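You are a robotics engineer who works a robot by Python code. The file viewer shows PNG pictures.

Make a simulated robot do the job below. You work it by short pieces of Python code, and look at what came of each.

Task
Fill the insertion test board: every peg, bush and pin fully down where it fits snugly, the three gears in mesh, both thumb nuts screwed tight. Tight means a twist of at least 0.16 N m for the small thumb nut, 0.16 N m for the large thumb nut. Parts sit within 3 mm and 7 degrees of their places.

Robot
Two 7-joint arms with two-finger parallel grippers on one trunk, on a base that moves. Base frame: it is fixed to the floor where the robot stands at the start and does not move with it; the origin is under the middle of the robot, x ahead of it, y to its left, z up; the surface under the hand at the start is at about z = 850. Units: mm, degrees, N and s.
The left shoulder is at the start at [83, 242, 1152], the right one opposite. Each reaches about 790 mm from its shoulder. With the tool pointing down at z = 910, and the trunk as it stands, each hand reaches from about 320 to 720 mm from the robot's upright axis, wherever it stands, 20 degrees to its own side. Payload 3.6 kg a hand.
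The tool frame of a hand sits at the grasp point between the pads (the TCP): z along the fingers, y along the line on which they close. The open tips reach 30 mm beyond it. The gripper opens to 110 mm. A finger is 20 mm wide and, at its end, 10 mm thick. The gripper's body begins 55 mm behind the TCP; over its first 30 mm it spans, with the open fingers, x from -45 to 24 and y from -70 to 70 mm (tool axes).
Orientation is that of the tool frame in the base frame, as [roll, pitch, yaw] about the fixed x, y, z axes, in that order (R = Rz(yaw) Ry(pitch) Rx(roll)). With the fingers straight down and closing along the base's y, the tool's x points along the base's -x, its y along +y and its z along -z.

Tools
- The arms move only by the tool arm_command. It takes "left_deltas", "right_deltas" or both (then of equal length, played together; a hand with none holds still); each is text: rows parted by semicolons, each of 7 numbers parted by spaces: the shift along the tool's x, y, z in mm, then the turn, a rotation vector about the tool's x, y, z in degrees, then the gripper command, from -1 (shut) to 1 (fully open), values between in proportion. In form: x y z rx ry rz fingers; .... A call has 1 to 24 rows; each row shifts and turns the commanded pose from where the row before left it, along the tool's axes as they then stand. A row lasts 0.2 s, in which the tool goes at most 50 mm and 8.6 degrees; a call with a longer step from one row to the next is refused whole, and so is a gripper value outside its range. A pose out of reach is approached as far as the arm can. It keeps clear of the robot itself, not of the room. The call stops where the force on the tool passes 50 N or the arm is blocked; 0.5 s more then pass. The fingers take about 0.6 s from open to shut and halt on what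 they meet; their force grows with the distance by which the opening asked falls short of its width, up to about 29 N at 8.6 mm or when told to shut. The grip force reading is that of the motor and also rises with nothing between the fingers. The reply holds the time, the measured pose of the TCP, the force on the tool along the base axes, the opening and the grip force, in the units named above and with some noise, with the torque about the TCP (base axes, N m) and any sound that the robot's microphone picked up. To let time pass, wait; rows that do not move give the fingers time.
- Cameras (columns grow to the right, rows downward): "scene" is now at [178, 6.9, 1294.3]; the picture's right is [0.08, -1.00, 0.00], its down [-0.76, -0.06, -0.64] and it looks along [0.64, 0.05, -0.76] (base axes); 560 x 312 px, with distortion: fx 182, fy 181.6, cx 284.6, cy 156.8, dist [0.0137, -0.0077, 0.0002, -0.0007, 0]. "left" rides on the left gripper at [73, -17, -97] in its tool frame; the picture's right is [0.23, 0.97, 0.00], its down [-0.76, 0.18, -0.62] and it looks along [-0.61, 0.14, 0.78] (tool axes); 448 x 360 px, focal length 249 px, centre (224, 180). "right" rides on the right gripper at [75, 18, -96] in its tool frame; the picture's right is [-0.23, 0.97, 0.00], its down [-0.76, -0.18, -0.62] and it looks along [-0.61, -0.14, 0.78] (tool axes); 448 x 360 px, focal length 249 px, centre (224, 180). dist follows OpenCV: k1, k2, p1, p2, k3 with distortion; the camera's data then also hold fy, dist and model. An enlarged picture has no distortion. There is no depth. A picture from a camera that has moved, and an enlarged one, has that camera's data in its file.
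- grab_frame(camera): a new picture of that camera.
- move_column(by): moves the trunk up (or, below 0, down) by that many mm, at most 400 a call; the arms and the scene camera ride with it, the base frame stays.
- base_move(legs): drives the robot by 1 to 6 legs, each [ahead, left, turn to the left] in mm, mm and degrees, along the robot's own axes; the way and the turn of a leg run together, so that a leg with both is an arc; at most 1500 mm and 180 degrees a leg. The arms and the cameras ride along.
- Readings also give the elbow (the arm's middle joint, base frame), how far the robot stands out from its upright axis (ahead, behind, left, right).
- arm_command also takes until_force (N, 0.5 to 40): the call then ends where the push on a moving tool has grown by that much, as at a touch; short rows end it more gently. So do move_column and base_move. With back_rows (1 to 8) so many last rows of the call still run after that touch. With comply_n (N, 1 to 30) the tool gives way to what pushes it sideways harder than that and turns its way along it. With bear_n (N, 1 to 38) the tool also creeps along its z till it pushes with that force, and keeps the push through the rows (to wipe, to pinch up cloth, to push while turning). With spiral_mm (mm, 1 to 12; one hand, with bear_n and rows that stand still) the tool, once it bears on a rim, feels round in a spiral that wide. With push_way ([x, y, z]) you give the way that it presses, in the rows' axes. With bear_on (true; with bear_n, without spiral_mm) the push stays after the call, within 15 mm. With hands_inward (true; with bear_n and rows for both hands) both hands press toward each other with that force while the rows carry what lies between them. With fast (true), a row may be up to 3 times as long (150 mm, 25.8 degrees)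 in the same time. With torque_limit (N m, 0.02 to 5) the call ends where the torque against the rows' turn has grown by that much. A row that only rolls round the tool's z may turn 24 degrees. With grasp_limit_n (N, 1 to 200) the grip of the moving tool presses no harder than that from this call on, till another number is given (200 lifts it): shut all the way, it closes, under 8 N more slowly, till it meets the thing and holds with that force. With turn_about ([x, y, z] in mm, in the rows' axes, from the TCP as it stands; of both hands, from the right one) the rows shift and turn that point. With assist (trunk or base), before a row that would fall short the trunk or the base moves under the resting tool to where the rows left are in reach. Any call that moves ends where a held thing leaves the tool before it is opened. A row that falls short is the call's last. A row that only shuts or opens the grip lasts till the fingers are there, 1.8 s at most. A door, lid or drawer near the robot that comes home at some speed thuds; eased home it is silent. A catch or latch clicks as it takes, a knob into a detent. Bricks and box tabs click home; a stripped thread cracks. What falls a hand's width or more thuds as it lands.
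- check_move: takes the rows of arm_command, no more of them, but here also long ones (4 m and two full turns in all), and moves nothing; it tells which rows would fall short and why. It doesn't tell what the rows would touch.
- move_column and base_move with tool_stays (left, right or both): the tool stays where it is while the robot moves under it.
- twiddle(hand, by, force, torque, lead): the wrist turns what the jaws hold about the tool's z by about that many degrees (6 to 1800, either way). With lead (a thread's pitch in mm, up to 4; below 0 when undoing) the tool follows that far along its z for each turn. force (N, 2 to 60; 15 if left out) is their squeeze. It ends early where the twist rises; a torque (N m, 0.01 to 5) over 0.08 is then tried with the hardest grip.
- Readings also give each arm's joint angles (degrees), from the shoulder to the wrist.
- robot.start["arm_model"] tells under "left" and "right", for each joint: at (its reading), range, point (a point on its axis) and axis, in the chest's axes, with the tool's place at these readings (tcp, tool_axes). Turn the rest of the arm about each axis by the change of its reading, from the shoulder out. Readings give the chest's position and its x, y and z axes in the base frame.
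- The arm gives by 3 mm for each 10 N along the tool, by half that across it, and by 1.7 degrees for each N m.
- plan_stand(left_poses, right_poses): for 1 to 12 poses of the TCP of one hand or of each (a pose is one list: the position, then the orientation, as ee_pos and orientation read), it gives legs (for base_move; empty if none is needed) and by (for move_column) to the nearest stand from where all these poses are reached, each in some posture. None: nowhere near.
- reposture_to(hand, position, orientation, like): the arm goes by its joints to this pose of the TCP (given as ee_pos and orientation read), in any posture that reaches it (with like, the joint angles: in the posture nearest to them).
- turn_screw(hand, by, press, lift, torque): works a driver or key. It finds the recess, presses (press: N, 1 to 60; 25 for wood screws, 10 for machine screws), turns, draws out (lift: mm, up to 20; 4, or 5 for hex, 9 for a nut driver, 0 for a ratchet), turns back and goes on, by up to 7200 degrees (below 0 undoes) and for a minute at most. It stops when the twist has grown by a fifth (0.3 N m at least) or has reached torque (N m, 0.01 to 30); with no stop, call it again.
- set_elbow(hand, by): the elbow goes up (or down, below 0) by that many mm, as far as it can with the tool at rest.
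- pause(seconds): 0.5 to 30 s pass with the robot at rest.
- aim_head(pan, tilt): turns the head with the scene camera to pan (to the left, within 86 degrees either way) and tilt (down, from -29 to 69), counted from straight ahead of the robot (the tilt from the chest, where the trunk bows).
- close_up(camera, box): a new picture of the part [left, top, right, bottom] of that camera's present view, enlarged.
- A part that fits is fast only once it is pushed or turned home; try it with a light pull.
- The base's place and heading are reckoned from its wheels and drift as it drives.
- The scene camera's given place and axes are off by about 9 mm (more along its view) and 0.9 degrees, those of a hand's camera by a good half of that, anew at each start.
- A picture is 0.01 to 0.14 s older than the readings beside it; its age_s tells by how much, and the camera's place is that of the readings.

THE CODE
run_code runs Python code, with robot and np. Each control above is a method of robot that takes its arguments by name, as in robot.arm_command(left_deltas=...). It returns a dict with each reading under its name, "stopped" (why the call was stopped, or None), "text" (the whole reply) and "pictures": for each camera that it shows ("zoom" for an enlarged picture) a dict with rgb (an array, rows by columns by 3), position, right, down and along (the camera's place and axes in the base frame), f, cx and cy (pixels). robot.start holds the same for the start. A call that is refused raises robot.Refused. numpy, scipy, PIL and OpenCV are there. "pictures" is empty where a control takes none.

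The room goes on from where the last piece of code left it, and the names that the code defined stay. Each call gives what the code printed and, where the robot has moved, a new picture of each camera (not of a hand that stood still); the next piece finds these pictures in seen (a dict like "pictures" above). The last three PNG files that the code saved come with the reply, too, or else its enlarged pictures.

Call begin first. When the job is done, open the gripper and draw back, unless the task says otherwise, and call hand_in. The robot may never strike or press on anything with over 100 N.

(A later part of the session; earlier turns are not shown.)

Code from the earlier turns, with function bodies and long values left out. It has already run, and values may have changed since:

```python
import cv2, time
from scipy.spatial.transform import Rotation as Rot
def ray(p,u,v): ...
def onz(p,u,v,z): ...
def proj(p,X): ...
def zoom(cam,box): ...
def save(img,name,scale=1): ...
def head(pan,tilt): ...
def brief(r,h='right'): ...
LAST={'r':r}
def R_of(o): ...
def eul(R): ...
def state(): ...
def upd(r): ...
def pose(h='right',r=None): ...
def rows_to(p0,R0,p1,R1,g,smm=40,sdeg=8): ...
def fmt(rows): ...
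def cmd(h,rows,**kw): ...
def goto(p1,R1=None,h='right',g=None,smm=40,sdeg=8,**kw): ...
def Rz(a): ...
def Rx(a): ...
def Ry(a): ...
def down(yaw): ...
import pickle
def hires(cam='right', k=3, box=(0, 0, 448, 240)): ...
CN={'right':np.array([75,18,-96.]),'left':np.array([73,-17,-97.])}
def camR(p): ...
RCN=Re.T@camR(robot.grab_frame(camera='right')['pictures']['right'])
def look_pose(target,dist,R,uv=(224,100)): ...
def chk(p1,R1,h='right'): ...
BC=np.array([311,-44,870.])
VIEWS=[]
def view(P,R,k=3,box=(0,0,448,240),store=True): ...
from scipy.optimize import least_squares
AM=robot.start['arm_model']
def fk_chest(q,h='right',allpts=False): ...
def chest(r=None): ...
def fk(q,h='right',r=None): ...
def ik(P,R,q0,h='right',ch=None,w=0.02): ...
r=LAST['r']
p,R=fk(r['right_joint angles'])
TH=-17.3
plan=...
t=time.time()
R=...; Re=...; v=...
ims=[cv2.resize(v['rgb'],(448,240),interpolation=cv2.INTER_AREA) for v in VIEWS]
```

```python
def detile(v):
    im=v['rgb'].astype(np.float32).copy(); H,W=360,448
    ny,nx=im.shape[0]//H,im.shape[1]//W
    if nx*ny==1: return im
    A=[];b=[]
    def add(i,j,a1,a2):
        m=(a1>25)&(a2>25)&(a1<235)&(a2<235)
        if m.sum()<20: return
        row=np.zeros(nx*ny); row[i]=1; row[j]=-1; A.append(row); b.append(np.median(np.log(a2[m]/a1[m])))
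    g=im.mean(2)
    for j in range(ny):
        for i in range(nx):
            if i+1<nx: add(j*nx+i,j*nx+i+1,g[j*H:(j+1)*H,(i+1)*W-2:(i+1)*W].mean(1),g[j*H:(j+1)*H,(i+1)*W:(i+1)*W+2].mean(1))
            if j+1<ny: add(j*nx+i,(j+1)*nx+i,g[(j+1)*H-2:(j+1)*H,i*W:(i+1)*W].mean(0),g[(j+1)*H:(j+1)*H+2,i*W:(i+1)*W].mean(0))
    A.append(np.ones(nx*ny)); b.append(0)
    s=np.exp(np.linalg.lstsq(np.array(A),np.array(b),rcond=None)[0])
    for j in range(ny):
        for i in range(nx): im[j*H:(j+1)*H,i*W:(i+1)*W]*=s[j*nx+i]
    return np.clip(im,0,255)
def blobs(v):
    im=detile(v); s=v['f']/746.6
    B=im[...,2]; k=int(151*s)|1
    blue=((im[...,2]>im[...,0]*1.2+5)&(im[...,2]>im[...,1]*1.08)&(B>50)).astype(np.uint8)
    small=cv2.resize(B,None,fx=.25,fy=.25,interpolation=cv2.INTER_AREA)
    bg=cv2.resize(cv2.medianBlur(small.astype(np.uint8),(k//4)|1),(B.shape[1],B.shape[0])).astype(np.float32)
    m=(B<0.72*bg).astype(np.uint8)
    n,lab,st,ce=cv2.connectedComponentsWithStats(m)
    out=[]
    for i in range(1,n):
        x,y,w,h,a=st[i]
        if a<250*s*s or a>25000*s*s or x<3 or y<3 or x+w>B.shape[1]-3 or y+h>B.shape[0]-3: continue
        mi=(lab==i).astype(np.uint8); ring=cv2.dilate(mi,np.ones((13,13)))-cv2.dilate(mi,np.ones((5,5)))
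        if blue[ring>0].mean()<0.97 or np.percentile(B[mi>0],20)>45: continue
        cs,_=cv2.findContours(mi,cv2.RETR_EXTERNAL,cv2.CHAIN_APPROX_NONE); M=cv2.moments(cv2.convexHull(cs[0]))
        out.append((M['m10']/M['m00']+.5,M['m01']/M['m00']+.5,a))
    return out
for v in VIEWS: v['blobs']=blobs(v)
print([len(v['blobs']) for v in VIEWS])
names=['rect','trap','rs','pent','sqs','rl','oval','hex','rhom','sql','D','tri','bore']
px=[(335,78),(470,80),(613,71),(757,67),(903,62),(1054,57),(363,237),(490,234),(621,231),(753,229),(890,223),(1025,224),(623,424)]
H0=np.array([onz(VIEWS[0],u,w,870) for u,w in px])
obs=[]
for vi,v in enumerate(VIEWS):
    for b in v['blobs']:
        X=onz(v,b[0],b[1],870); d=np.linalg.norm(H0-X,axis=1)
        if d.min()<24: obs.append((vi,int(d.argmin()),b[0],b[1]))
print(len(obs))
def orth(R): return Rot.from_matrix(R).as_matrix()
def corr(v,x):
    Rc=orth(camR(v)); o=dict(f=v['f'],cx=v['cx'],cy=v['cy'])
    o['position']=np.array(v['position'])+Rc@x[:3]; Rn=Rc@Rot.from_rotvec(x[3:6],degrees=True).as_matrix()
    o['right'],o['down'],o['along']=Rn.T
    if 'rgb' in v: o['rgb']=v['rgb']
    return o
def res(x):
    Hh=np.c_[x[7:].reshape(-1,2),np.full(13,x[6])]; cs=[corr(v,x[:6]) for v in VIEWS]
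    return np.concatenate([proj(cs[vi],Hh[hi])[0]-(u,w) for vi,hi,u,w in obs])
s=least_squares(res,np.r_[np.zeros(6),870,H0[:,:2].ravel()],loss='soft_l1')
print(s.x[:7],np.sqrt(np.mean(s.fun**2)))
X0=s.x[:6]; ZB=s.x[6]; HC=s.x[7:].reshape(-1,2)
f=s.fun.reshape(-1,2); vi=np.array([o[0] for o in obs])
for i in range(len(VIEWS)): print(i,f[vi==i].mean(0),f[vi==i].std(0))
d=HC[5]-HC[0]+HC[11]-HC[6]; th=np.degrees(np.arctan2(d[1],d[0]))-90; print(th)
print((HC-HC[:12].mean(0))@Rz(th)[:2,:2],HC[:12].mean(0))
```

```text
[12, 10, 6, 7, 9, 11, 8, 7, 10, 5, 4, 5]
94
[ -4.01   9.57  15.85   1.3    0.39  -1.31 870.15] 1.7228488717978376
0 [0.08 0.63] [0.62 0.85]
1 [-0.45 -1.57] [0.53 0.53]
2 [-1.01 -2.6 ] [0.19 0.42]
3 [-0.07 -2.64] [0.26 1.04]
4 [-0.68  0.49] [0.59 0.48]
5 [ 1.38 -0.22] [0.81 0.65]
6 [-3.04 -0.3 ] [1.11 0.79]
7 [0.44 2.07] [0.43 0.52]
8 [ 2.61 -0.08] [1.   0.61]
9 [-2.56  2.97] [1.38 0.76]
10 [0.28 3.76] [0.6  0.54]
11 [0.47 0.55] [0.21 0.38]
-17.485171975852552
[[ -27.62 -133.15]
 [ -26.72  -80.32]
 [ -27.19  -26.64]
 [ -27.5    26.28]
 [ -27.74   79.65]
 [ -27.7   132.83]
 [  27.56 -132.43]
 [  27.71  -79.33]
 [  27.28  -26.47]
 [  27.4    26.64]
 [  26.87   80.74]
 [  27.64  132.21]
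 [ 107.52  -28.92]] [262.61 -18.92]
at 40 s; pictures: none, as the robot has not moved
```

```python
BO=np.r_[HC[:12].mean(0),ZB]; BR=Rz(th)   # board frame at present stand
def to_frame(c,O,R):
    o=dict(c); o['position']=R.T@(np.array(c['position'])-O)
    for k in('right','down','along'): o[k]=R.T@np.array(c[k])
    return o
def rectify(c,img,cx,cy,half,ppm=10,z=0,interp=cv2.INTER_CUBIC):
    # picture: up = +x, left = +y
    hx,hy=(half,half) if np.isscalar(half) else half
    xs=cx+hx-(np.arange(int(2*hx*ppm))+.5)/ppm; ys=cy+hy-(np.arange(int(2*hy*ppm))+.5)/ppm
    Xg,Yg=np.meshgrid(xs,ys,indexing='ij'); uv=proj(c,np.c_[Xg.ravel(),Yg.ravel(),np.full(Xg.size,z)])-0.5
    return cv2.remap(img,uv[:,0].reshape(Xg.shape).astype(np.float32),uv[:,1].reshape(Xg.shape).astype(np.float32),interp)
HB=(HC-BO[:2])@BR[:2,:2]
for v in VIEWS: v['im']=detile(v)
c=to_frame(corr(VIEWS[0],X0),BO,BR)
tiles=[np.clip(rectify(c,VIEWS[0]['im'],HB[i,0],HB[i,1],22,6)*1.5,0,255).astype(np.uint8) for i in range(13)]
tiles+= [np.zeros_like(tiles[0])]*2
save(np.vstack([np.hstack(tiles[i:i+5]) for i in (0,5,10)]),'a.png')
```

```text
at 40 s; pictures: a.png
```

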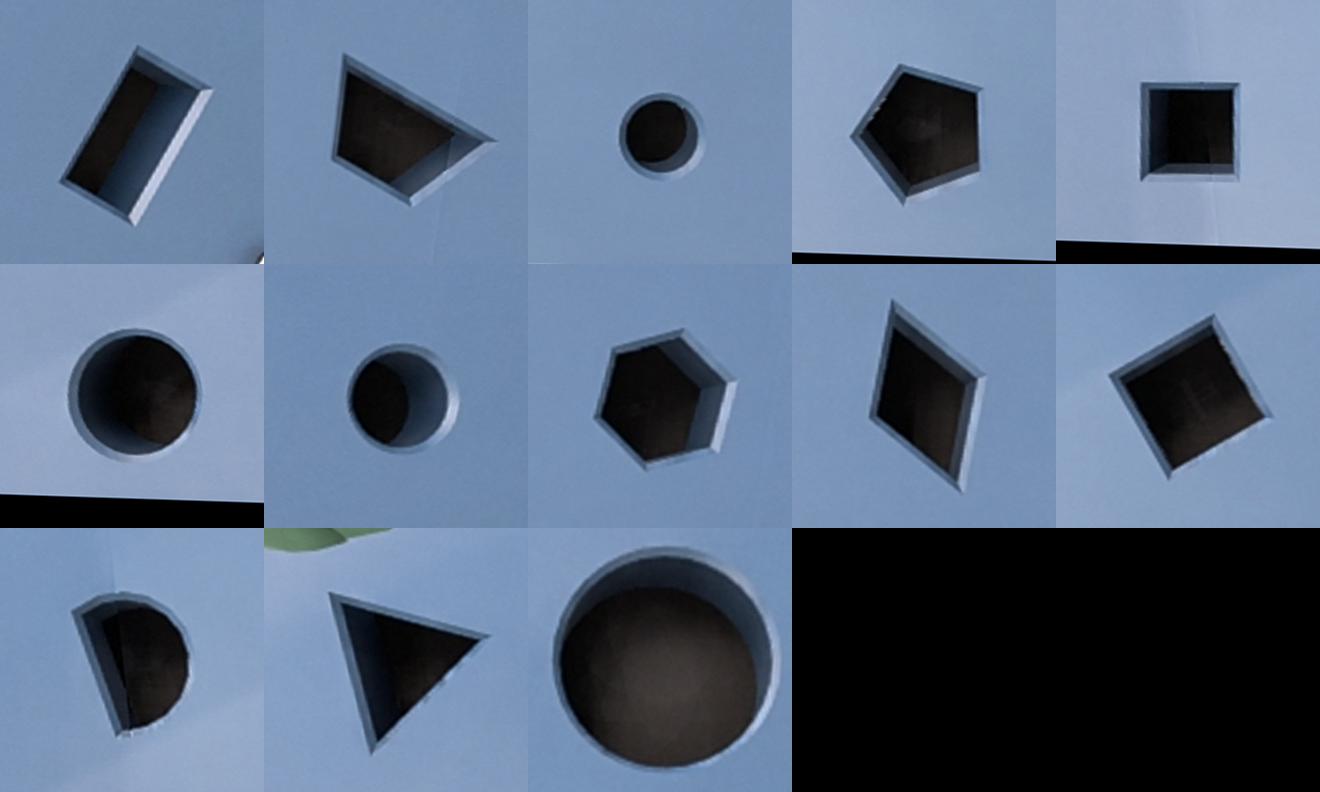

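```python
from scipy.ndimage import map_coordinates, gaussian_filter1d
names[6]='rm'
def t2b(i,pts):
    pts=np.array(pts,float)-[(i%5)*264,(i//5)*264]
    return np.c_[HB[i,0]+22-pts[:,1]/6,HB[i,1]+22-pts[:,0]/6]
def ccw(P):
    a=np.sum(P[:,0]*np.roll(P[:,1],-1)-P[:,1]*np.roll(P[:,0],-1)); return P if a>0 else P[::-1].copy()
poly={0:[(137,45),(213,90),(133,227),(59,182)],1:[(343,52),(498,141),(411,207),(331,159)],3:[(901,64),(984,88),(982,174),(904,205),(850,136)],
4:[(1141,82),(1241,83),(1240,182),(1141,181)],7:[(612,349),(684,327),(738,380),(719,451),(646,472),(593,417)],8:[(891,298),(986,376),(964,495),(869,416)],
9:[(1214,314),(1274,418),(1169,480),(1109,376)],11:[(329,592),(492,635),(372,755)]}
circ={2:((662,136),43.5),5:((135,395),67),6:((404,398),55),12:((667,659),113)}
MODEL={}
for i,pp in poly.items(): MODEL[names[i]]=('poly',ccw(t2b(i,pp)).ravel())
for i,(cc,rr) in circ.items(): MODEL[names[i]]=('circ',np.r_[t2b(i,[cc])[0],rr/6])
cD=t2b(10,[(120,663)])[0]; fl=t2b(10,[(71,610),(117,738)]); dd=fl[1]-fl[0]; nn=np.array([dd[1],-dd[0]])/np.linalg.norm(dd)
if nn@(fl[0]-cD)<0: nn=-nn
MODEL['D']=('D',np.r_[cD,71/6,np.arctan2(nn[1],nn[0]),nn@(fl[0]-cD)])
def outline(kind,x,N=7):
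    if kind=='poly':
        P=x.reshape(-1,2); Q=np.roll(P,-1,0); t=np.linspace(.15,.85,N)
        pts=(P[:,None]*(1-t)[None,:,None]+Q[:,None]*t[None,:,None]).reshape(-1,2)
        d=Q-P; n=np.c_[d[:,1],-d[:,0]]/np.linalg.norm(d,axis=1)[:,None]
        return pts,np.repeat(n,N,0)
    if kind=='circ':
        a=np.linspace(0,2*np.pi,4*N,endpoint=False); n=np.c_[np.cos(a),np.sin(a)]; return x[:2]+x[2]*n,n
    if kind=='D':
        a0=np.arccos(np.clip(x[4]/x[2],-1,1)); a=x[3]+np.linspace(a0+.2,2*np.pi-a0-.2,3*N); n=np.c_[np.cos(a),np.sin(a)]
        m=np.array([np.cos(x[3]),np.sin(x[3])]); tt=np.array([-m[1],m[0]]); L=x[2]*np.sin(a0)
        return np.r_[x[:2]+x[2]*n,x[:2]+x[4]*m+np.linspace(-.75,.75,N)[:,None]*L*tt],np.r_[n,np.tile(m,(N,1))]
def isblue(c): return (c[...,2]>c[...,0]*1.15+4)&(c[...,2]>c[...,1]*1.07)&(c[...,2]>45)
def measure(c,im,pts,nrm,win,z=0.):
    ts=np.arange(win+0.8,-win-0.8,-0.05); tg=np.c_[-nrm[:,1],nrm[:,0]]
    prof=0; ok=np.ones(len(pts),bool)
    for o in (-.6,-.3,0,.3,.6):
        X=pts[:,None]+nrm[:,None]*ts[None,:,None]+o*tg[:,None]
        uv=proj(c,np.c_[X.reshape(-1,2),np.full(X.size//2,z)]).reshape(len(pts),-1,2)-.5
        ok&=(uv[...,0].min(1)>1)&(uv[...,1].min(1)>1)&(uv[...,0].max(1)<im.shape[1]-2)&(uv[...,1].max(1)<im.shape[0]-2)
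        prof=prof+cv2.remap(im,uv[...,0].astype(np.float32),uv[...,1].astype(np.float32),cv2.INTER_LINEAR)/5
    bg=prof[:,:8].mean(1); ok&=isblue(bg)
    g=gaussian_filter1d(prof.sum(2),2.5,axis=1,order=1)/0.05/np.maximum(bg.sum(1),1)[:,None]
    g=np.abs(g); out=np.zeros(len(pts))
    for i in range(len(pts)):
        if not ok[i]: continue
        gi=g[i]; pk=[k for k in range(14,len(ts)-14) if gi[k]>=gi[k-1] and gi[k]>gi[k+1] and gi[k]>0.13]
        if not pk: ok[i]=False; continue
        k=pk[0]; dk=0.5*(gi[k-1]-gi[k+1])/(gi[k-1]-2*gi[k]+gi[k+1]-1e-12); out[i]=ts[k]-0.05*dk
    return pts+nrm*out[:,None],ok
def move_cam(c,x):
    # x: shift, rotvec(deg) in the frame, about the camera
    o=dict(c); Rr=Rot.from_rotvec(x[3:6],degrees=True).as_matrix(); o['position']=np.array(c['position'])+x[:3]
    for k in('right','down','along'): o[k]=Rr@np.array(c[k])
    return o
def backp(c,uv,z=0.):
    d=((uv[:,0]-c['cx'])/c['f'])[:,None]*c['right']+((uv[:,1]-c['cy'])/c['f'])[:,None]*c['down']+c['along']
    return (c['position']+d*((z-c['position'][2])/d[:,2])[:,None])[:,:2]
def allpts(skip=()):
    o=[outline(*MODEL[n]) for n in names if n not in skip]; return np.vstack([a for a,b in o]),np.vstack([b for a,b in o])
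def refine(c,im,wins=(2.5,1.2,0.6),prior=(3,3,3,.5,.5,.5),skip=()):
    pts,nrm=allpts(skip); c0=c; x=np.zeros(6)
    for w in wins:
        m,ok=measure(c,im,pts,nrm,w); uv=proj(c,np.c_[m[ok],np.zeros(ok.sum())])
        def f(x): return np.r_[np.sum((backp(move_cam(c0,x),uv)-pts[ok])*nrm[ok],1)/0.1,x/np.array(prior)*0.7]
        s=least_squares(f,x,loss='cauchy',f_scale=max(1,w*2)); x=s.x; c=move_cam(c0,x)
    return c,x,ok,uv,np.median(np.abs(s.fun[:-6]))*.1
for v in VIEWS:
    c=to_frame(corr(v,X0),BO,BR); c,x,ok,uv,e=refine(c,v['im']); v['cb']=c; v['ok']=ok; v['uv']=uv; print(x,ok.sum(),round(e,3))
```

```text
[-0.77  0.15 -0.25 -0.02 -0.15  0.  ] 341 0.088
[-2.8   0.12 -1.38 -0.05 -0.35 -0.03] 278 0.093
[-3.43  3.95 -1.44 -0.71 -0.45 -0.02] 244 0.079
[-4.13  5.03 -2.42 -0.8  -0.76 -0.03] 225 0.078
[-0.33  5.36 -0.87 -0.94 -0.03 -0.01] 299 0.096
[ 1.78  4.86 -1.2  -0.93  0.19  0.04] 332 0.086
[-5.54  2.85 -4.15 -0.75 -0.77  0.14] 238 0.113
[-1.39 -0.65 -1.07  0.15 -0.35 -0.17] 244 0.107
[-3.8  -1.28 -3.06  0.31 -0.8   0.18] 307 0.101
[-3.33 -0.4  -1.78 -0.22 -0.74  0.16] 260 0.074
[-2.1   0.17  0.12 -0.09 -0.56 -0.02] 226 0.084
[-2.48  5.54  0.56 -1.11 -0.55  0.11] 224 0.06
at 40 s; pictures: none, as the robot has not moved
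```

```python
def pack(): return np.concatenate([MODEL[n][1] for n in names])
def unpack(x):
    k=0
    for n in names:
        L=len(MODEL[n][1]); MODEL[n]=(MODEL[n][0],x[k:k+L].copy()); k+=L
for it in range(2):
    m0=pack(); nm=len(m0); cs=[v['cb'] for v in VIEWS]
    def f(x):
        unpack(x[:nm]); pts,nrm=allpts(); out=[]
        for i,v in enumerate(VIEWS):
            c=move_cam(cs[i],x[nm+6*i:nm+6*i+6]); ok=v['ok']
            out.append(np.sum((backp(c,v['uv'])-pts[ok])*nrm[ok],1)/0.1)
        return np.concatenate(out+[(x[:nm]-m0)*0.7,x[nm:]*0.1])
    s=least_squares(f,np.r_[m0,np.zeros(6*len(VIEWS))],loss='soft_l1',max_nfev=15)
    unpack(s.x[:nm]); print(np.median(np.abs(s.fun))*.1)
    for i,v in enumerate(VIEWS):
        c=move_cam(cs[i],s.x[nm+6*i:nm+6*i+6]); c,x,ok,uv,e=refine(c,v['im'],wins=(0.6,0.5),prior=(9,9,9,3,3,3)); v['cb']=c; v['ok']=ok; v['uv']=uv
        if it: print(x,ok.sum(),round(e,3))
def describe():
  for n in names:
    k,x=MODEL[n]
    if k=='poly':
        P=x.reshape(-1,2); d=np.roll(P,-1,0)-P; print(n,P.mean(0),'sides',np.linalg.norm(d,axis=1),'dirs',np.degrees(np.arctan2(d[:,1],d[:,0])))
    else: print(n,x)
describe()
# hand-eye with scale
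def solve_he(src):
    def f(x):
        O=BO+x[6:9]; R=Rot.from_rotvec(x[9:12],degrees=True).as_matrix()@BR; out=[]
        for v in VIEWS:
            Rc=orth(camR(v)); pe,Re=v['ee']
            if src=='cam': pc=np.array(v['position'])
            elif src=='ee': pc=pe+Re@CN['right']
            elif src=='fk': pf,Rf=fk(v['q'],r=v['r']); pc=pf+Rf@CN['right']
            c=corr(dict(v,position=pc),x[:6]); cb=v['cb']
            Rt=R@camR(cb); pt=O+R@cb['position']*x[12]
            er=Rot.from_matrix(Rt@camR(c).T).as_rotvec(degrees=True)
            out.append(np.r_[(pt-c['position'])/0.8,er/0.15])
        return np.concatenate(out)
    s=least_squares(f,np.r_[X0,np.zeros(6),1.]); cov=np.linalg.inv(s.jac.T@s.jac)
    e=s.fun.reshape(-1,6)*[.8,.8,.8,.15,.15,.15]
    print(src,s.x[:12],round(s.x[12],4),'\n  sd',np.sqrt(np.diag(cov))[:12],np.sqrt(cov[12,12]).round(4),'\n  rms',e.std(0)); return s,e
for src in('ee','fk','cam'): s,e=solve_he(src)
print(e)
```

```text
0.031479048318111304
0.027031877416164696
[ 0.   -0.02  0.    0.    0.   -0.  ] 341 0.024
[-0.08  0.03 -0.01 -0.   -0.02  0.  ] 268 0.03
[-0.    0.05 -0.01 -0.01 -0.   -0.  ] 243 0.022
[ 0.04  0.03 -0.   -0.01  0.01 -0.  ] 230 0.021
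[ 0.01  0.05 -0.   -0.01  0.   -0.  ] 297 0.024
[-0.06 -0.01  0.02  0.   -0.01  0.  ] 331 0.034
[-0.04 -0.07  0.09  0.01 -0.01  0.  ] 233 0.05
[-0.17  0.13 -0.07 -0.03 -0.04 -0.  ] 233 0.027
[ 0.02  0.02  0.   -0.01  0.    0.01] 297 0.034
[-0.06 -0.01  0.03  0.   -0.01 -0.  ] 263 0.025
[-0.    0.02  0.01 -0.   -0.   -0.  ] 221 0.025
[ 0.01  0.04 -0.01 -0.01  0.    0.  ] 225 0.019
rect [ -27.19 -129.52] sides [14.08 25.56 14.07 25.54] dirs [-120.2   -30.06   59.89  149.93]
trap [-27.09 -78.05] sides [15.11 17.45 28.86 17.47] dirs [-120.05  -53.23   59.91  173.13]
rs [-27.   -26.56   7.05]
pent [-26.92  24.91] sides [14.34 14.26 14.34 14.3  14.33] dirs [-141.9   -70.1     1.93   73.9   145.91]
sqs [-26.84  76.42] sides [16.07 16.08 16.09 16.07] dirs [-90.04  -0.15  89.97 179.93]
rl [-26.77 127.94  10.86]
rm [  26.24 -129.63    8.9 ]
hex [ 26.3  -78.14] sides [12.1  11.99 12.05 12.04 12.03 12.02] dirs [-135.25  -75.    -15.25   44.87  104.73  164.9 ]
rhom [ 26.37 -26.63] sides [19.78 19.74 19.77 19.71] dirs [-129.19  -11.11   50.89  168.92]
sql [26.47 24.83] sides [19.89 19.89 19.85 19.89] dirs [-150.1   -59.99   29.91  119.9 ]
D [25.98 79.25 11.24  1.92  5.37]
tri [ 26.98 128.05] sides [27.25 27.47 27.01] dirs [ -45.97   74.88 -165.15]
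bore [104.57 -29.66  18.44]
ee [-5.93  8.83  9.01  0.7   0.08 -0.11 -1.44  1.59  2.58 -0.06  0.04 -1.11] 1.0454 
  sd [0.43 1.32 3.11 0.07 0.1  0.12 0.67 0.56 1.09 0.07 0.07 0.14] 0.0106 
  rms [0.63 0.61 0.65 0.04 0.07 0.05]
fk [-5.93  8.63 11.91  0.72  0.09 -0.11 -1.05  0.57  2.59 -0.04  0.04 -1.1 ] 1.0373 
  sd [0.43 1.32 3.11 0.07 0.1  0.13 0.67 0.56 1.09 0.07 0.07 0.14] 0.0106 
  rms [0.41 0.41 0.43 0.04 0.07 0.05]
cam [-5.09  8.22  9.47  0.73  0.13 -0.15 -0.44  2.04  0.72 -0.02  0.04 -1.04] 1.048 
  sd [0.43 1.32 3.11 0.07 0.1  0.12 0.67 0.56 1.09 0.07 0.07 0.14] 0.0106 
  rms [0.46 0.66 0.43 0.04 0.06 0.05]
[[-0.2   0.36  0.54  0.04 -0.05  0.07]
 [-0.52  0.3  -0.07  0.01  0.06  0.03]
 [-0.1   0.22 -0.28  0.06  0.12 -0.02]
 [-0.16  1.06 -0.09 -0.02 -0.08 -0.08]
 [-0.41 -0.18  0.37  0.07 -0.01 -0.03]
 [ 0.23 -0.49 -0.42  0.03  0.02  0.01]
 [-0.9   0.34 -0.94 -0.08  0.1  -0.1 ]
 [ 0.26 -0.58  0.09  0.03 -0.06 -0.02]
 [ 0.17  0.93 -0.25  0.   -0.02  0.05]
 [ 0.54 -1.36 -0.05  0.03  0.03  0.04]
 [ 0.83 -0.6   0.64 -0.01 -0.08  0.02]
 [ 0.25  0.    0.45 -0.05 -0.03  0.02]]
at 40 s; pictures: none, as the robot has not moved
```

```python
s,e=solve_he('fk')
SC=1.05
for n in names:
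    k,x=MODEL[n]; x=x.copy()
    if k=='D': x[[0,1,2,4]]*=SC
    else: x*=SC
    MODEL[n]=(k,x)
for v in VIEWS: v['cb']=dict(v['cb'],position=v['cb']['position']*SC)
def centre(n):
    k,x=MODEL[n]
    if k=='poly':
        P=x.reshape(-1,2); Q=np.roll(P,-1,0); cr=P[:,0]*Q[:,1]-P[:,1]*Q[:,0]; return ((P+Q)*cr[:,None]).sum(0)/(3*cr.sum())
    return x[:2].copy()
s,e=solve_he('fk'); X0=s.x[:6].copy(); BO=BO+s.x[6:9]; BR=Rot.from_rotvec(s.x[9:12],degrees=True).as_matrix()@BR
print(BO,eul(BR))
def add_view(v,wins=(2.5,1.2,0.6)):
    v['im']=detile(v); c=to_frame(corr(v,X0),BO,BR); c,x,ok,uv,e=refine(c,v['im'],wins=wins+(0.5,),prior=(9,9,9,2,2,2)); v['cb']=c; v['ok']=ok; v['uv']=uv
    print(x,ok.sum(),round(e,3))
C0=BO+BR@np.array([15,-20,0])
plan=[(-45,20,0,205),(0,0,0,205),(-60,0,0,205),(-100,0,0,210),(-90,25,0,210),(-90,-25,0,250),(-60,0,25,240),(-60,0,-25,240),(-40,0,0,440),(-15,10,0,450),(0,-25,0,260),(-20,0,-20,230),(-20,0,0,200)]
for yaw,ry,rx,dist in plan:
    R=down(TH+yaw)@Ry(ry)@Rx(rx); P=look_pose(C0,dist,R)
    low=min((P+R@np.array([a,b,30]))[2] for a in(-10,10) for b in(-66,66))
    if low<915: P=P+(915-low)*np.array([0,0,1.])
    c=chk(P,R)
    if 'every row is in reach' not in c['text']:
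        print(yaw,ry,rx,P,c['text']); continue
    goto(pose()[0]+[0,0,max(0,1000-pose()[0][2])])
    goto(np.r_[P[:2],max(P[2],1000)],R)
    v=view(P,R); add_view(v)
for src in('ee','fk','cam'): s,e=solve_he(src)
print(e)
```

```text
fk [-5.93  8.63 11.91  0.72  0.09 -0.11 -1.05  0.57  2.59 -0.04  0.04 -1.1 ] 1.0373 
  sd [0.43 1.32 3.11 0.07 0.1  0.13 0.67 0.56 1.09 0.07 0.07 0.14] 0.0106 
  rms [0.41 0.41 0.43 0.04 0.07 0.05]
fk [-5.93  8.63 11.91  0.72  0.09 -0.11 -1.05  0.57  2.59 -0.04  0.04 -1.1 ] 0.9879 
  sd [0.43 1.32 3.11 0.07 0.1  0.13 0.67 0.56 1.09 0.07 0.07 0.14] 0.0101 
  rms [0.41 0.41 0.43 0.04 0.07 0.05]
[261.56 -18.34 872.75] [ -0.05   0.03 -18.59]
[ 0.73 -0.36  4.67 -0.02  0.05 -0.08] 203 0.022
[-2.18  0.04  4.48 -0.09  0.05 -0.05] 263 0.032
[-0.02  0.57  4.07 -0.06 -0.1  -0.01] 194 0.017
[ 2.12  0.1   4.3  -0.14  0.02  0.02] 236 0.023
[ 2.28 -1.49  4.2  -0.2   0.06 -0.02] 202 0.019
[ 0.56  2.34  2.43 -0.1  -0.09  0.01] 224 0.037
[ 1.25  1.07  2.63 -0.11 -0.06  0.03] 211 0.027
-60 0 -25 [216.1  -46.04 989.79] right hand would fall short: row 1 (row 1: joint 4 at its end (1 is at the shoulder); short by 5.0 mm and 2.0 degrees; the last pose is in reach with the trunk moved by 50.0 mm; with assist the robot looks for a place from which the rows are in reach)
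[-0.52 -0.44  4.94  0.08 -0.06  0.06] 259 0.041
[ 0.89 -1.16  4.69  0.07  0.06 -0.06] 316 0.046
0 -25 0 [198.22 -16.59 999.85] right hand would fall short: row 1 (row 1: joint 4 at its end (1 is at the shoulder); short by 42.0 mm and 7.0 degrees; the last pose is in reach with the trunk moved by 100.0 mm; with assist the robot looks for a place from which the rows are in reach)
[-2.47 -0.83  4.09  0.09 -0.07 -0.03] 246 0.023
[-0.79 -0.6   4.36  0.01  0.05  0.04] 222 0.026
ee [-5.63  8.61  8.99  0.68  0.1  -0.02 -0.1   1.27 -0.88 -0.01 -0.06 -0.06] 0.9985 
  sd [0.31 0.53 0.82 0.05 0.07 0.08 0.35 0.35 0.69 0.05 0.05 0.1 ] 0.0024 
  rms [0.61 0.65 0.56 0.06 0.07 0.05]
fk [-5.87  9.65  8.73  0.69  0.11 -0.03 -0.55  0.59  0.28  0.01 -0.06 -0.05] 0.9984 
  sd [0.31 0.53 0.82 0.05 0.07 0.08 0.35 0.35 0.69 0.05 0.05 0.1 ] 0.0024 
  rms [0.69 0.52 0.44 0.06 0.07 0.05]
cam [-5.15  9.17  7.78  0.69  0.1  -0.02  0.63  1.68 -0.54  0.01 -0.06 -0.06] 1.0 
  sd [0.31 0.53 0.82 0.05 0.07 0.08 0.35 0.35 0.69 0.05 0.05 0.09] 0.0024 
  rms [0.53 0.71 0.39 0.06 0.07 0.05]
[[-0.61  0.63  0.56  0.01 -0.05  0.08]
 [-0.59  0.61 -0.13 -0.03  0.06  0.04]
 [-0.35  0.46 -0.31  0.07  0.11 -0.01]
 [-0.17  1.09 -0.12  0.01 -0.09 -0.08]
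 [-0.58 -0.01  0.43  0.12 -0.06 -0.03]
 [ 0.05 -0.49 -0.36  0.08 -0.06  0.02]
 [-0.87 -0.09 -0.81 -0.04  0.13 -0.13]
 [ 0.67 -0.17  0.03 -0.01 -0.05 -0.02]
 [ 0.55  1.02 -0.3  -0.06  0.01  0.03]
 [ 0.38 -1.5  -0.07  0.01  0.06  0.02]
 [ 0.87 -0.42  0.48 -0.04 -0.07  0.02]
 [-0.15  0.4   0.46 -0.02 -0.06  0.03]
 [ 0.1  -0.05  0.14  0.03  0.04 -0.06]
 [-0.18  0.7   0.29 -0.1   0.07 -0.05]
 [-0.19  0.07 -0.05 -0.05 -0.07 -0.  ]
 [ 0.49 -0.09  0.23 -0.06  0.03  0.03]
 [ 0.77 -0.33 -0.39 -0.12  0.07  0.01]
 [-0.33  0.92 -0.47 -0.05 -0.05 -0.02]
 [-0.16 -0.27 -0.52 -0.07 -0.01  0.01]
 [-0.35 -0.85  0.77  0.06 -0.07  0.07]
 [ 1.04 -1.47  0.26  0.07  0.03 -0.05]
 [-0.66  0.61 -0.33  0.04 -0.11 -0.01]
 [ 0.28 -0.77  0.2   0.01  0.05  0.05]]
at 76 s; pictures: scene, right, 262_zoom.png, 263_zoom.png, 264_zoom.png
```

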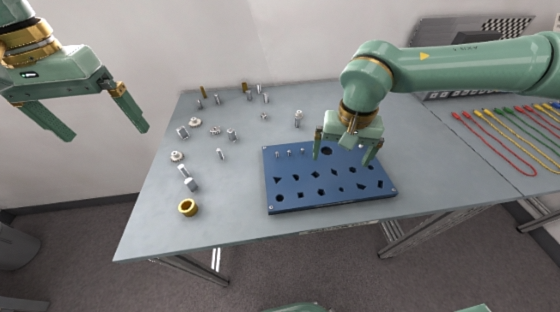

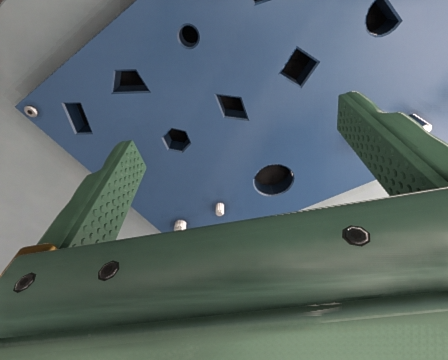

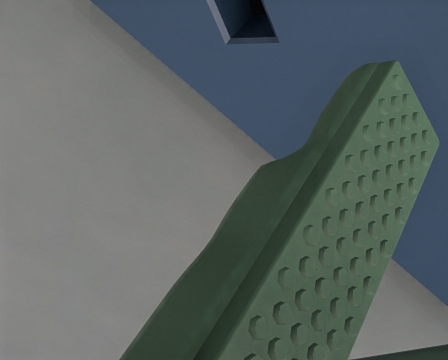

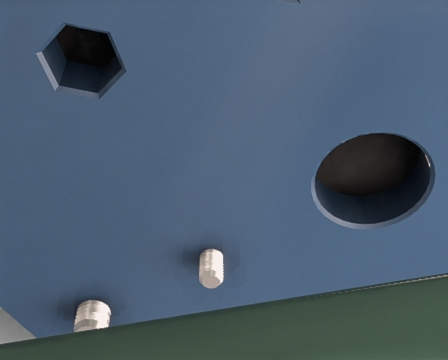

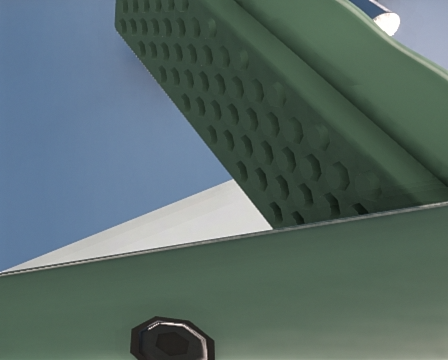

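```python
XS=[solve_he(src)[0].x for src in('ee','fk','cam')]
xm=np.mean(XS,0); X0=xm[:6].copy(); BO=BO+xm[6:9]; BR=Rz(eul(Rot.from_rotvec(xm[9:12],degrees=True).as_matrix()@BR)[2])
RCN=Rot.from_matrix([v['ee'][1].T@orth(camR(v)) for v in VIEWS]).mean().as_matrix()
CT=CN['right']+RCN@X0[:3]; RCT=RCN@Rot.from_rotvec(X0[3:6],degrees=True).as_matrix()
print(BO,eul(BR),CT, np.mean([v['ee'][1].T@(v['position']-v['ee'][0]) for v in VIEWS],0))
def toolcam(v):
    o=dict(f=v['f'],cx=v['cx'],cy=v['cy'],position=CT.copy()); o['right'],o['down'],o['along']=RCT.T; return o
def draw(img,c,pts,col=(255,0,0),closed=True,t=1):
    uv=proj(c,pts)-.5; cv2.polylines(img,[np.round(uv*16).astype(np.int32)],closed,col,t,cv2.LINE_AA,4)
def mark(img,c,p,col=(255,0,0),s=6):
    uv=proj(c,p)[0]-.5; cv2.drawMarker(img,(int(round(uv[0])),int(round(uv[1]))),col,cv2.MARKER_CROSS,2*s,1)
goto(pose()[0]+[0,0,90])
R=down(TH); goto([230,10,1060],R)
outs=[]
for g in (1,-0.5,-1):
    r=cmd('right',[[0,0,0,0,0,0,g]]*4); gap=r['right_finger_gap']
    v=hires('right',2,(0,60,448,240)); im=np.clip(detile(v)*1.3,0,255).astype(np.uint8).copy(); c=toolcam(v)
    for sg in(-1,1):
        draw(im,c,[[-10,sg*gap/2,30],[10,sg*gap/2,30],[10,sg*gap/2,-30],[-10,sg*gap/2,-30]])
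    mark(im,c,[0,0,0],(255,255,0)); outs.append(im); print(gap)
save(np.vstack(outs),'a.png')
```

```text
ee [-5.63  8.61  8.99  0.68  0.1  -0.02 -0.1   1.27 -0.88 -0.01 -0.06 -0.06] 0.9985 
  sd [0.31 0.53 0.82 0.05 0.07 0.08 0.35 0.35 0.69 0.05 0.05 0.1 ] 0.0024 
  rms [0.61 0.65 0.56 0.06 0.07 0.05]
fk [-5.87  9.65  8.73  0.69  0.11 -0.03 -0.55  0.59  0.28  0.01 -0.06 -0.05] 0.9984 
  sd [0.31 0.53 0.82 0.05 0.07 0.08 0.35 0.35 0.69 0.05 0.05 0.1 ] 0.0024 
  rms [0.69 0.52 0.44 0.06 0.07 0.05]
cam [-5.15  9.17  7.78  0.69  0.1  -0.02  0.63  1.68 -0.54  0.01 -0.06 -0.06] 1.0 
  sd [0.31 0.53 0.82 0.05 0.07 0.08 0.35 0.35 0.69 0.05 0.05 0.09] 0.0024 
  rms [0.53 0.71 0.39 0.06 0.07 0.05]
[261.56 -17.17 872.36] [  0.     0.   -18.64] [ 64.14   9.77 -95.06] [ 74.82  18.12 -95.44]
109.9
27.7
0.2
at 81 s; pictures: scene, right, a.png
```

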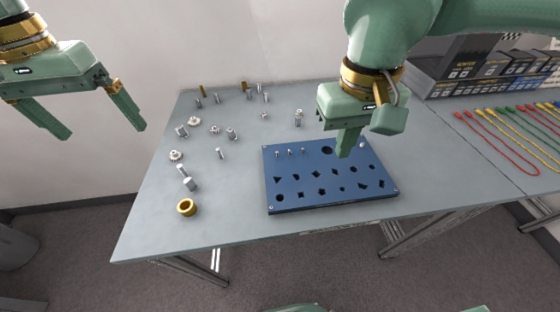

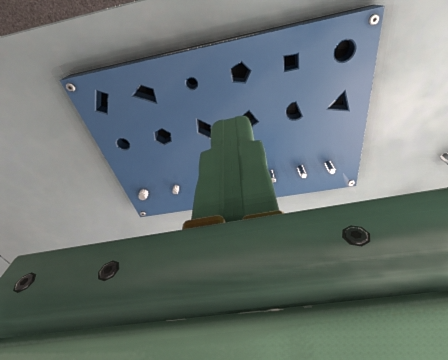

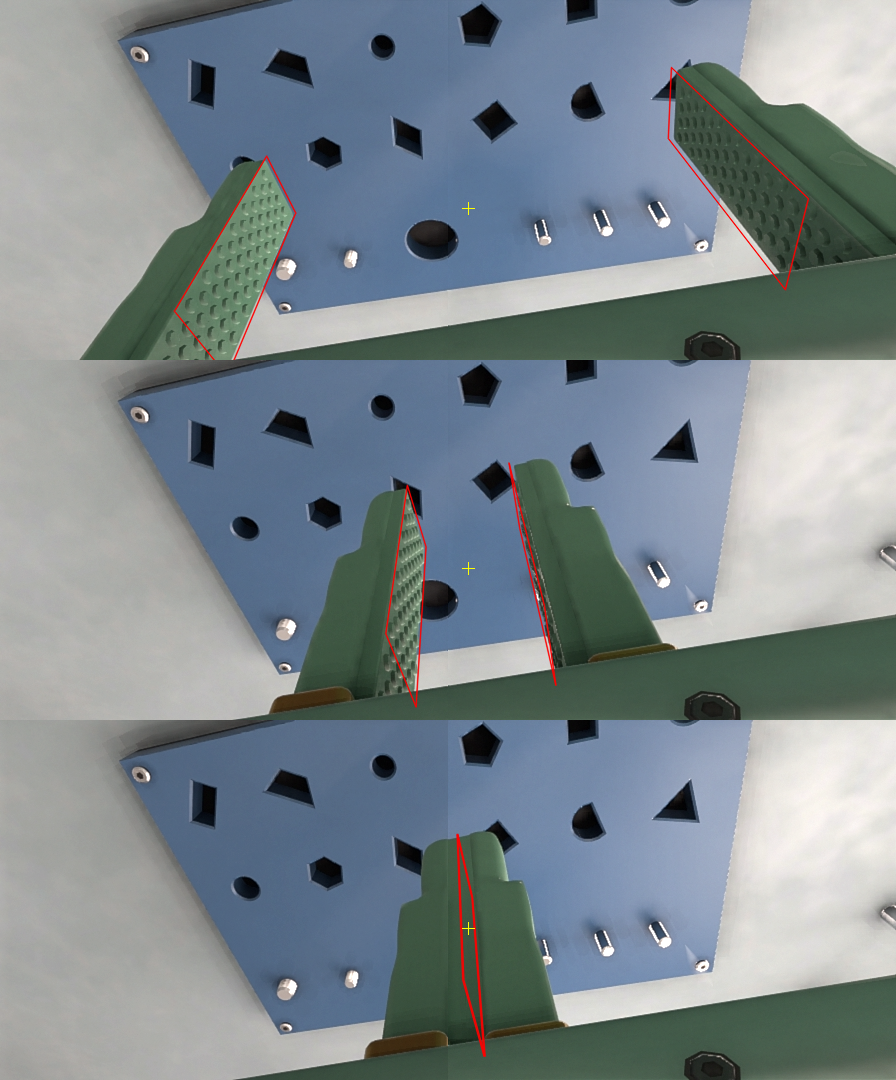

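```python
describe()
cmd('right',[[0,0,0,0,0,0,1]]*3)
def W2B(p): return BO+BR@np.array(p,float)
def B2W(p): return BR.T@(np.array(p,float)-BO)
THB=eul(BR)[2]
def wR(yaw,ry=0,rx=0): return BR@down(yaw)@Ry(ry)@Rx(rx)
def camW(v): return to_frame(corr(v,X0),BO,BR)
print('robot in W',B2W(np.r_[LAST['r']['robot x, y, heading'][:2],0]))
R=wR(13,0); P=look_pose(W2B([330,160,-20]),470,R,uv=(224,110)); print(P,B2W(P),chk(P,R)['text'])
v=view(P,R,store=False); SV=[v]; v['im']=detile(v); v['cb']=camW(v)
save(np.clip(v['im'],0,255).astype(np.uint8),'a.png'); brief(LAST['r'])
```

```text
rect [ -28.55 -136.  ] sides [14.78 26.84 14.77 26.82] dirs [-120.2   -30.06   59.89  149.93]
trap [-28.44 -81.96] sides [15.86 18.33 30.3  18.35] dirs [-120.05  -53.23   59.91  173.13]
rs [-28.35 -27.89   7.41]
pent [-28.27  26.16] sides [15.05 14.98 15.06 15.02 15.05] dirs [-141.9   -70.1     1.93   73.9   145.91]
sqs [-28.19  80.24] sides [16.87 16.88 16.9  16.88] dirs [-90.04  -0.15  89.97 179.93]
rl [-28.11 134.34  11.4 ]
rm [  27.55 -136.11    9.34]
hex [ 27.61 -82.04] sides [12.7  12.59 12.65 12.65 12.63 12.63] dirs [-135.25  -75.    -15.25   44.87  104.73  164.9 ]
rhom [ 27.69 -27.96] sides [20.76 20.73 20.76 20.7 ] dirs [-129.19  -11.11   50.89  168.92]
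sql [27.8  26.07] sides [20.88 20.89 20.84 20.89] dirs [-150.1   -59.99   29.91  119.9 ]
D [27.28 83.21 11.8   1.92  5.64]
tri [ 28.33 134.45] sides [28.62 28.84 28.36] dirs [ -45.97   74.88 -165.15]
bore [109.79 -31.14  19.36]
robot in W [-425.58  169.2  -872.36]
[ 525.28   62.34 1189.42] [224.47 159.64 317.05] right hand would fall short: row 1 (row 1: joint 7 at its end (1 is at the shoulder); short by 119.0 mm and 4.0 degrees; no clear posture reaches the last pose from here; it does with the base 100.0 mm ahead and 0.0 to the left and the trunk moved by 150.0; it does with the tool turned by [-3.0, -30.0, 0.0] degrees about the base axes; with assist the robot looks for a place from which the rows are in reach)
t 84.8 stop None right pos [421.3, 40.0, 1142.4] ori [179.7, 0.1, 169.5] F [-0.4, 0.4, -0.3] M [-0.01, -0.01, 0.03] gap 109.8 gf 0.0 base [-87.6, 279.2, -17.2]
at 85 s; pictures: scene, right, a.png
```

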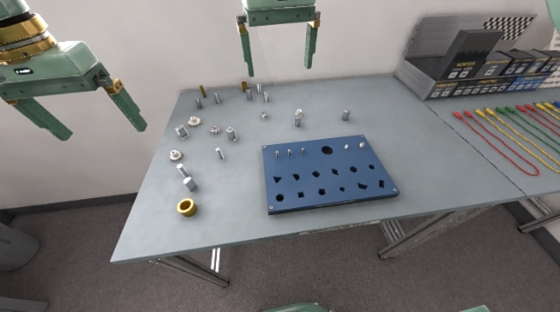

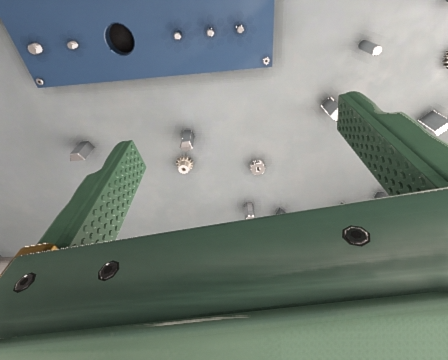

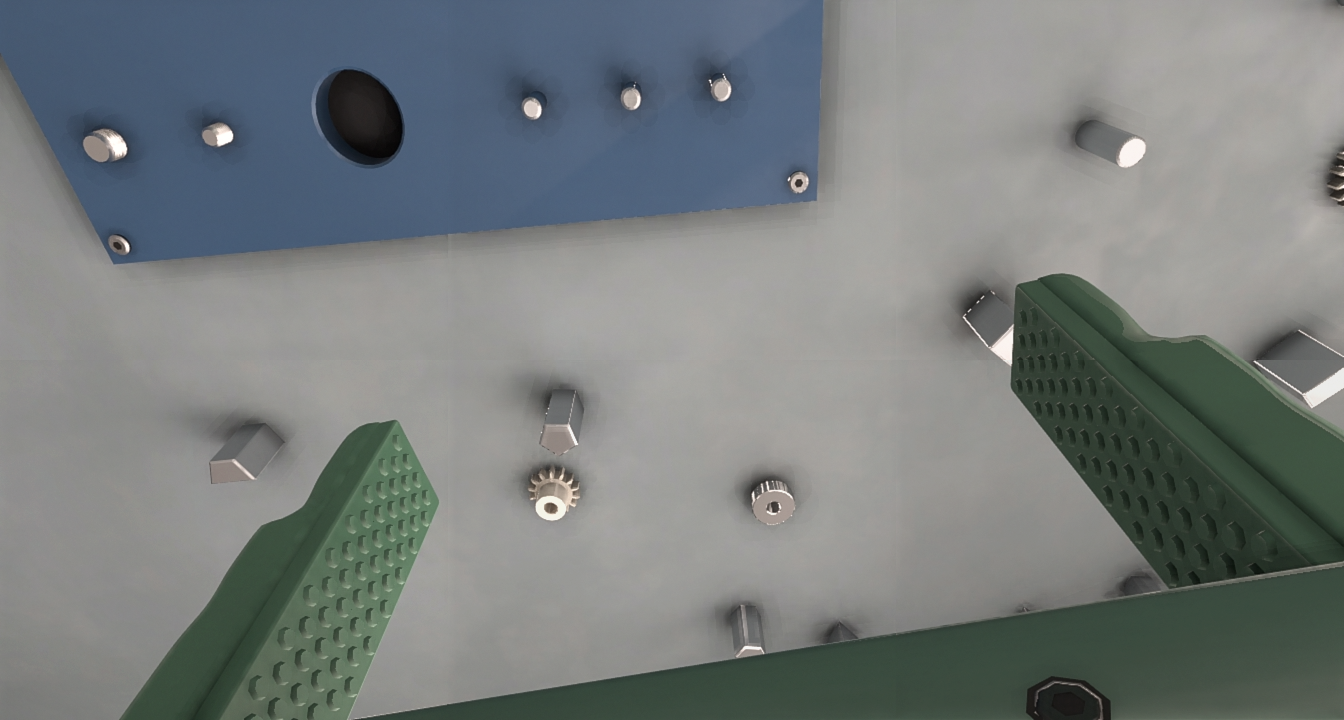

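```python
goto(W2B([-30,-130,250]),wR(0))
def scene_zoom(box):
    z=zoom('scene',box); return z
zb=scene_zoom([255,130,405,214]); zb['im']=zb['rgb'].astype(np.float32)
zl=[scene_zoom(b) for b in ([160,75,300,153],[140,143,280,221],[270,85,410,163])]
save(np.vstack([np.hstack([zl[0]['rgb'],zl[2]['rgb']]),np.hstack([zl[1]['rgb'],zb['rgb']])]),'a.png')
print(zb['f'],[z['f'] for z in zl])
```

```text
675.3 [727.8, 727.0, 727.0]
at 87 s; pictures: scene, right, a.png
```

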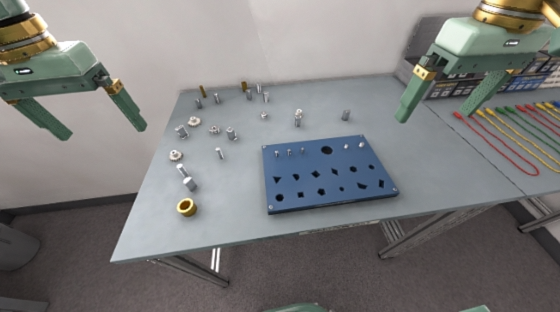

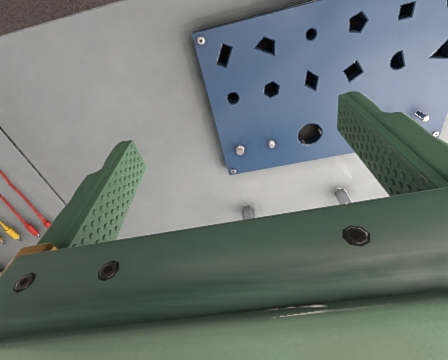

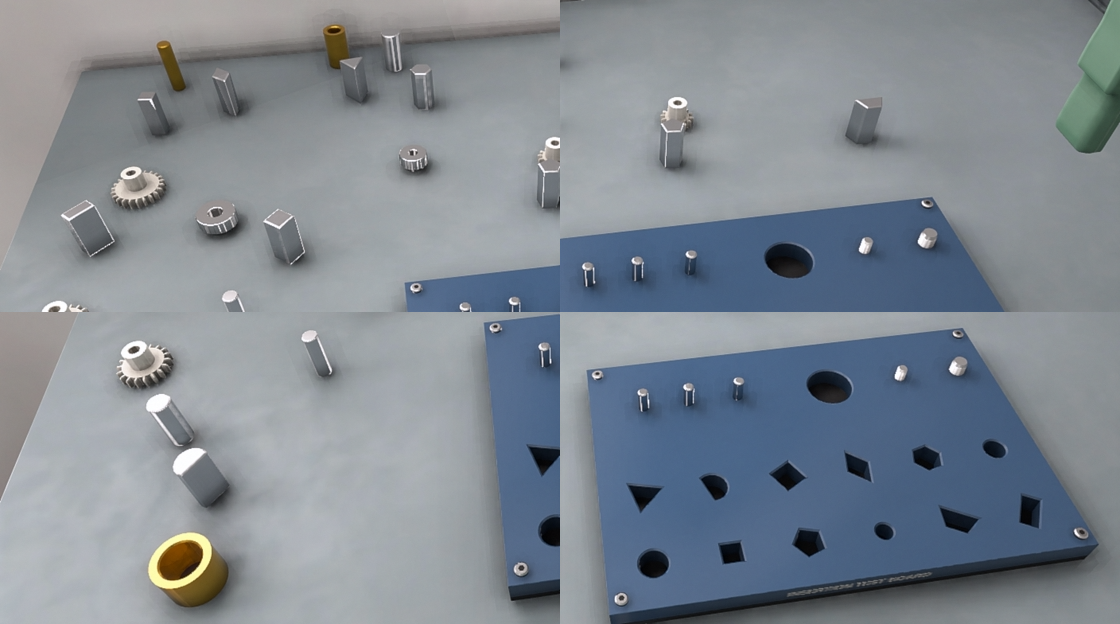

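```python
spx=dict(rect=(1030,510),trap=(958,519),rs=(884,531),pent=(808,541),sqs=(732,552),rl=(653,563),rm=(994,448),hex=(927,457),rhom=(858,466),sql=(788,476),tri=(645,494),bore=(829,386))
def f(x):
    c=to_frame(corr(zb,x),BO,BR)
    return np.r_[np.concatenate([proj(c,np.r_[centre(n),0])[0]-(np.array(p)-[560,312]+.5) for n,p in spx.items()]),x[:3]/10,x[3:]/1]
s=least_squares(f,np.zeros(6),loss='soft_l1'); XSC=s.x; print(XSC,s.fun.std())
def sceneW(z): return to_frame(corr(z,XSC),BO,BR)
ZT=-22.
base_px={'pin':(0,178,87),'sqs':(0,157,130),'rhom':(0,230,109),'bushS':(0,338,61),'rl':(0,393,66),'tri':(0,356,97),'hex':(0,423,103),'nutS':(0,413,165),'gearL':(0,139,192),'nutL':(0,218,224),'rect':(0,96,244),'sql':(0,289,254),
'gearM':(1,147,57),'rs':(1,324,59),'rm':(1,180,124),'D':(1,207,180),'bushL':(1,195,266),'gearS':(2,116,121),'pent':(2,112,160),'trap':(2,301,136)}
PART={}
for n,(i,u,w) in base_px.items():
    PART[n]=onz(sceneW(zl[i]),u,w,ZT)[:2]; print(n,PART[n].round(0))
c=sceneW(zl[0]); print('wall corner',onz(c,82,70,ZT),onz(c,556,35,ZT))
c=sceneW(zl[1]); print('left edge',onz(c,2,188,ZT),onz(c,73,2,ZT))
c=sceneW(seen['scene']); c['dist']=seen['scene']['dist']; print('front',onz(c,111,261,ZT),onz(c,500,203,ZT))
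c=sceneW(zb)
for n,p in dict(s1=(645,408),s2=(690,402),s3=(738,397),nS=(900,377),nL=(957,371)).items(): print(n,onz(c,p[0]-560,p[1]-312,0))
print(B2W([-4.7,-4.2,0]))
for n in ('pin','rl','bushS','hex','sqs','gearL','bushL','trap'):
    P=W2B(np.r_[PART[n],ZT+55]); 
    print(n,robot.plan_stand(right_poses=[list(P)+list(eul(wR(-20)))])['text'])
```

```text
[ 5.65  3.17  7.7   0.19 -0.62  0.47] 0.4520644591770376
pin [524. 397.]
sqs [444. 408.]
rhom [470. 336.]
bushS [549. 221.]
rl [527. 159.]
tri [470. 202.]
hex [446. 131.]
nutS [341. 150.]
gearL [342. 409.]
nutL [284. 331.]
rect [274. 435.]
sql [234. 266.]
gearM [175. 438.]
rs [150. 297.]
rm [103. 398.]
D [ 51. 370.]
bushL [-13. 366.]
gearS [324.  14.]
pent [267.  29.]
trap [ 272. -155.]
wall corner [579.66 511.05 -22.  ] [563.62 -37.96 -22.  ]
left edge [ 66.65 510.36 -22.  ] [249.98 515.06 -22.  ]
front [-107.34  509.75  -22.  ] [-118.01 -420.04  -22.  ]
s1 [111.04 123.54  -0.  ]
s2 [111.57  86.4    0.  ]
s3 [110.63  46.58   0.  ]
nS [110.82 -92.17   0.  ]
nL [ 109.75 -141.93    0.  ]
[-256.43  -72.83 -872.36]
pin legs: [[450.0, 600.0, 0.0]]
by: 0.0
rl legs: [[600.0, 600.0, 0.0]]
by: 0.0
bushS legs: [[525.0, 600.0, 0.0]]
by: -100.0
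hex legs: [[150.0, 0.0, 0.0], [0.0, 0.0, 60.0]]
by: 0.0
sqs legs: [[375.0, 600.0, 0.0]]
by: 0.0
gearL legs: [[75.0, 300.0, 0.0], [0.0, 0.0, 30.0]]
by: -100.0
bushL legs: [[75.0, 75.0, 0.0]]
by: 0.0
trap legs: [[150.0, 0.0, 0.0]]
by: 0.0
at 87 s; pictures: scene
```

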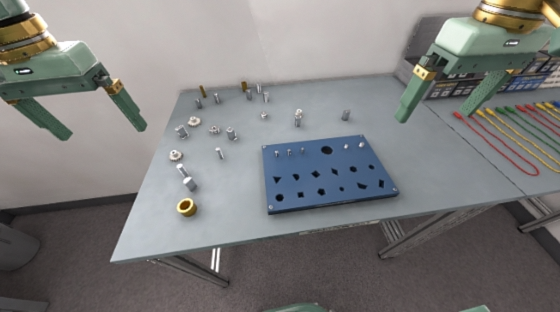

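```python
def robotW():
    x,y,h=LAST['r']['robot x, y, heading']; p=B2W([x,y,BO[2]]); return np.array([p[0],p[1],(h-eul(BR)[2]+180)%360-180])
def base_to(x,y,h=None,**kw):
    a=robotW(); h=a[2] if h is None else h
    d=Rz(-a[2])[:2,:2]@(np.array([x,y])-a[:2]); legs=[]
    if np.linalg.norm(d)>3: legs.append([float(d[0]),float(d[1]),0])
    if abs(h-a[2])>0.7: legs.append([0,0,float(h-a[2])])
    if not legs: return LAST['r']
    r=upd(robot.base_move(legs=legs,**kw))
    if r['stopped']: print('BASE STOPPED',r['stopped']); raise RuntimeError('base stopped')
    return r
def toolW():
    p,R=pose(); return B2W(p),BR.T@R
def reach(P,R): 
    t=chk(P,R)['text']; return ('every row is in reach' in t),t
def gow(pw,Rw=None,**kw):
    P=W2B(pw); R=pose()[1] if Rw is None else BR@Rw
    ok,t=reach(P,R)
    if not ok: raise RuntimeError(t)
    r=goto(P,R,**kw)
    if r['stopped'] and 'until_force' not in kw: raise RuntimeError(r['stopped'])
    return r
def dW(yaw,ry=0,rx=0): return down(yaw)@Ry(ry)@Rx(rx)
def box_at(pw,half):
    c=corr(robot_cam(),X0); uv=proj(c,W2B(pw))[0]
    return uv
def nomcam():
    p,R=pose(); o=dict(f=248.9,cx=224,cy=180,position=p+R@CT); o['right'],o['down'],o['along']=(R@RCT).T; return o
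def snap_at(pw,k=4,uv=None):
    if uv is None: uv=proj(nomcam(),W2B(pw))[0]
    w,h=448/k,360/k; x0=np.clip(uv[0]-w/2,0,448-w); y0=np.clip(uv[1]-h/2,0,360-h)
    v=zoom('right',[x0,y0,x0+w,y0+h]); v['im']=v['rgb'].astype(np.float32); v['ee']=pose(); v['cb']=camW(v)
    # mean of the two readings of the place
    p,R=v['ee']; pm=B2W(p+R@CT); v['cb']['position']=(v['cb']['position']+pm)/2
    return v
def lookW(target,dist,Rw,uv=(224,110)):
    d=np.array([(uv[0]-224)/248.9,(uv[1]-180)/248.9,1]); d/=np.linalg.norm(d)
    return np.array(target,float)-dist*(Rw@RCT@d)-Rw@CT
base_to(-315,190,0); print(robotW())
T=np.r_[PART['pent'],0]; PV=[]
gow([100,0,150],dW(-20))
for yaw,ry in ((0,0),(-80,0),(-40,-15)):
    Rw=dW(yaw,ry); P=lookW(T,210,Rw); print(P)
    gow(P,Rw); upd(robot.pause(seconds=.5)); PV.append(snap_at(T,4))
save(np.hstack([v['rgb'] for v in PV]),'a.png'); print(LAST['r']['right_joint angles'],LAST['r']['chest position'])
```

```text
[-310.11  184.83   -0.06]
[253.83  36.87  99.4 ]
[272.45  43.33  99.4 ]
[242.6   59.74  92.61]
[117.5, 21.8, -114.8, 92.7, -115.8, 90.9, -97.6] [86.4, 238.4, 1157.2]
at 98 s; pictures: scene, right, left, a.png
```

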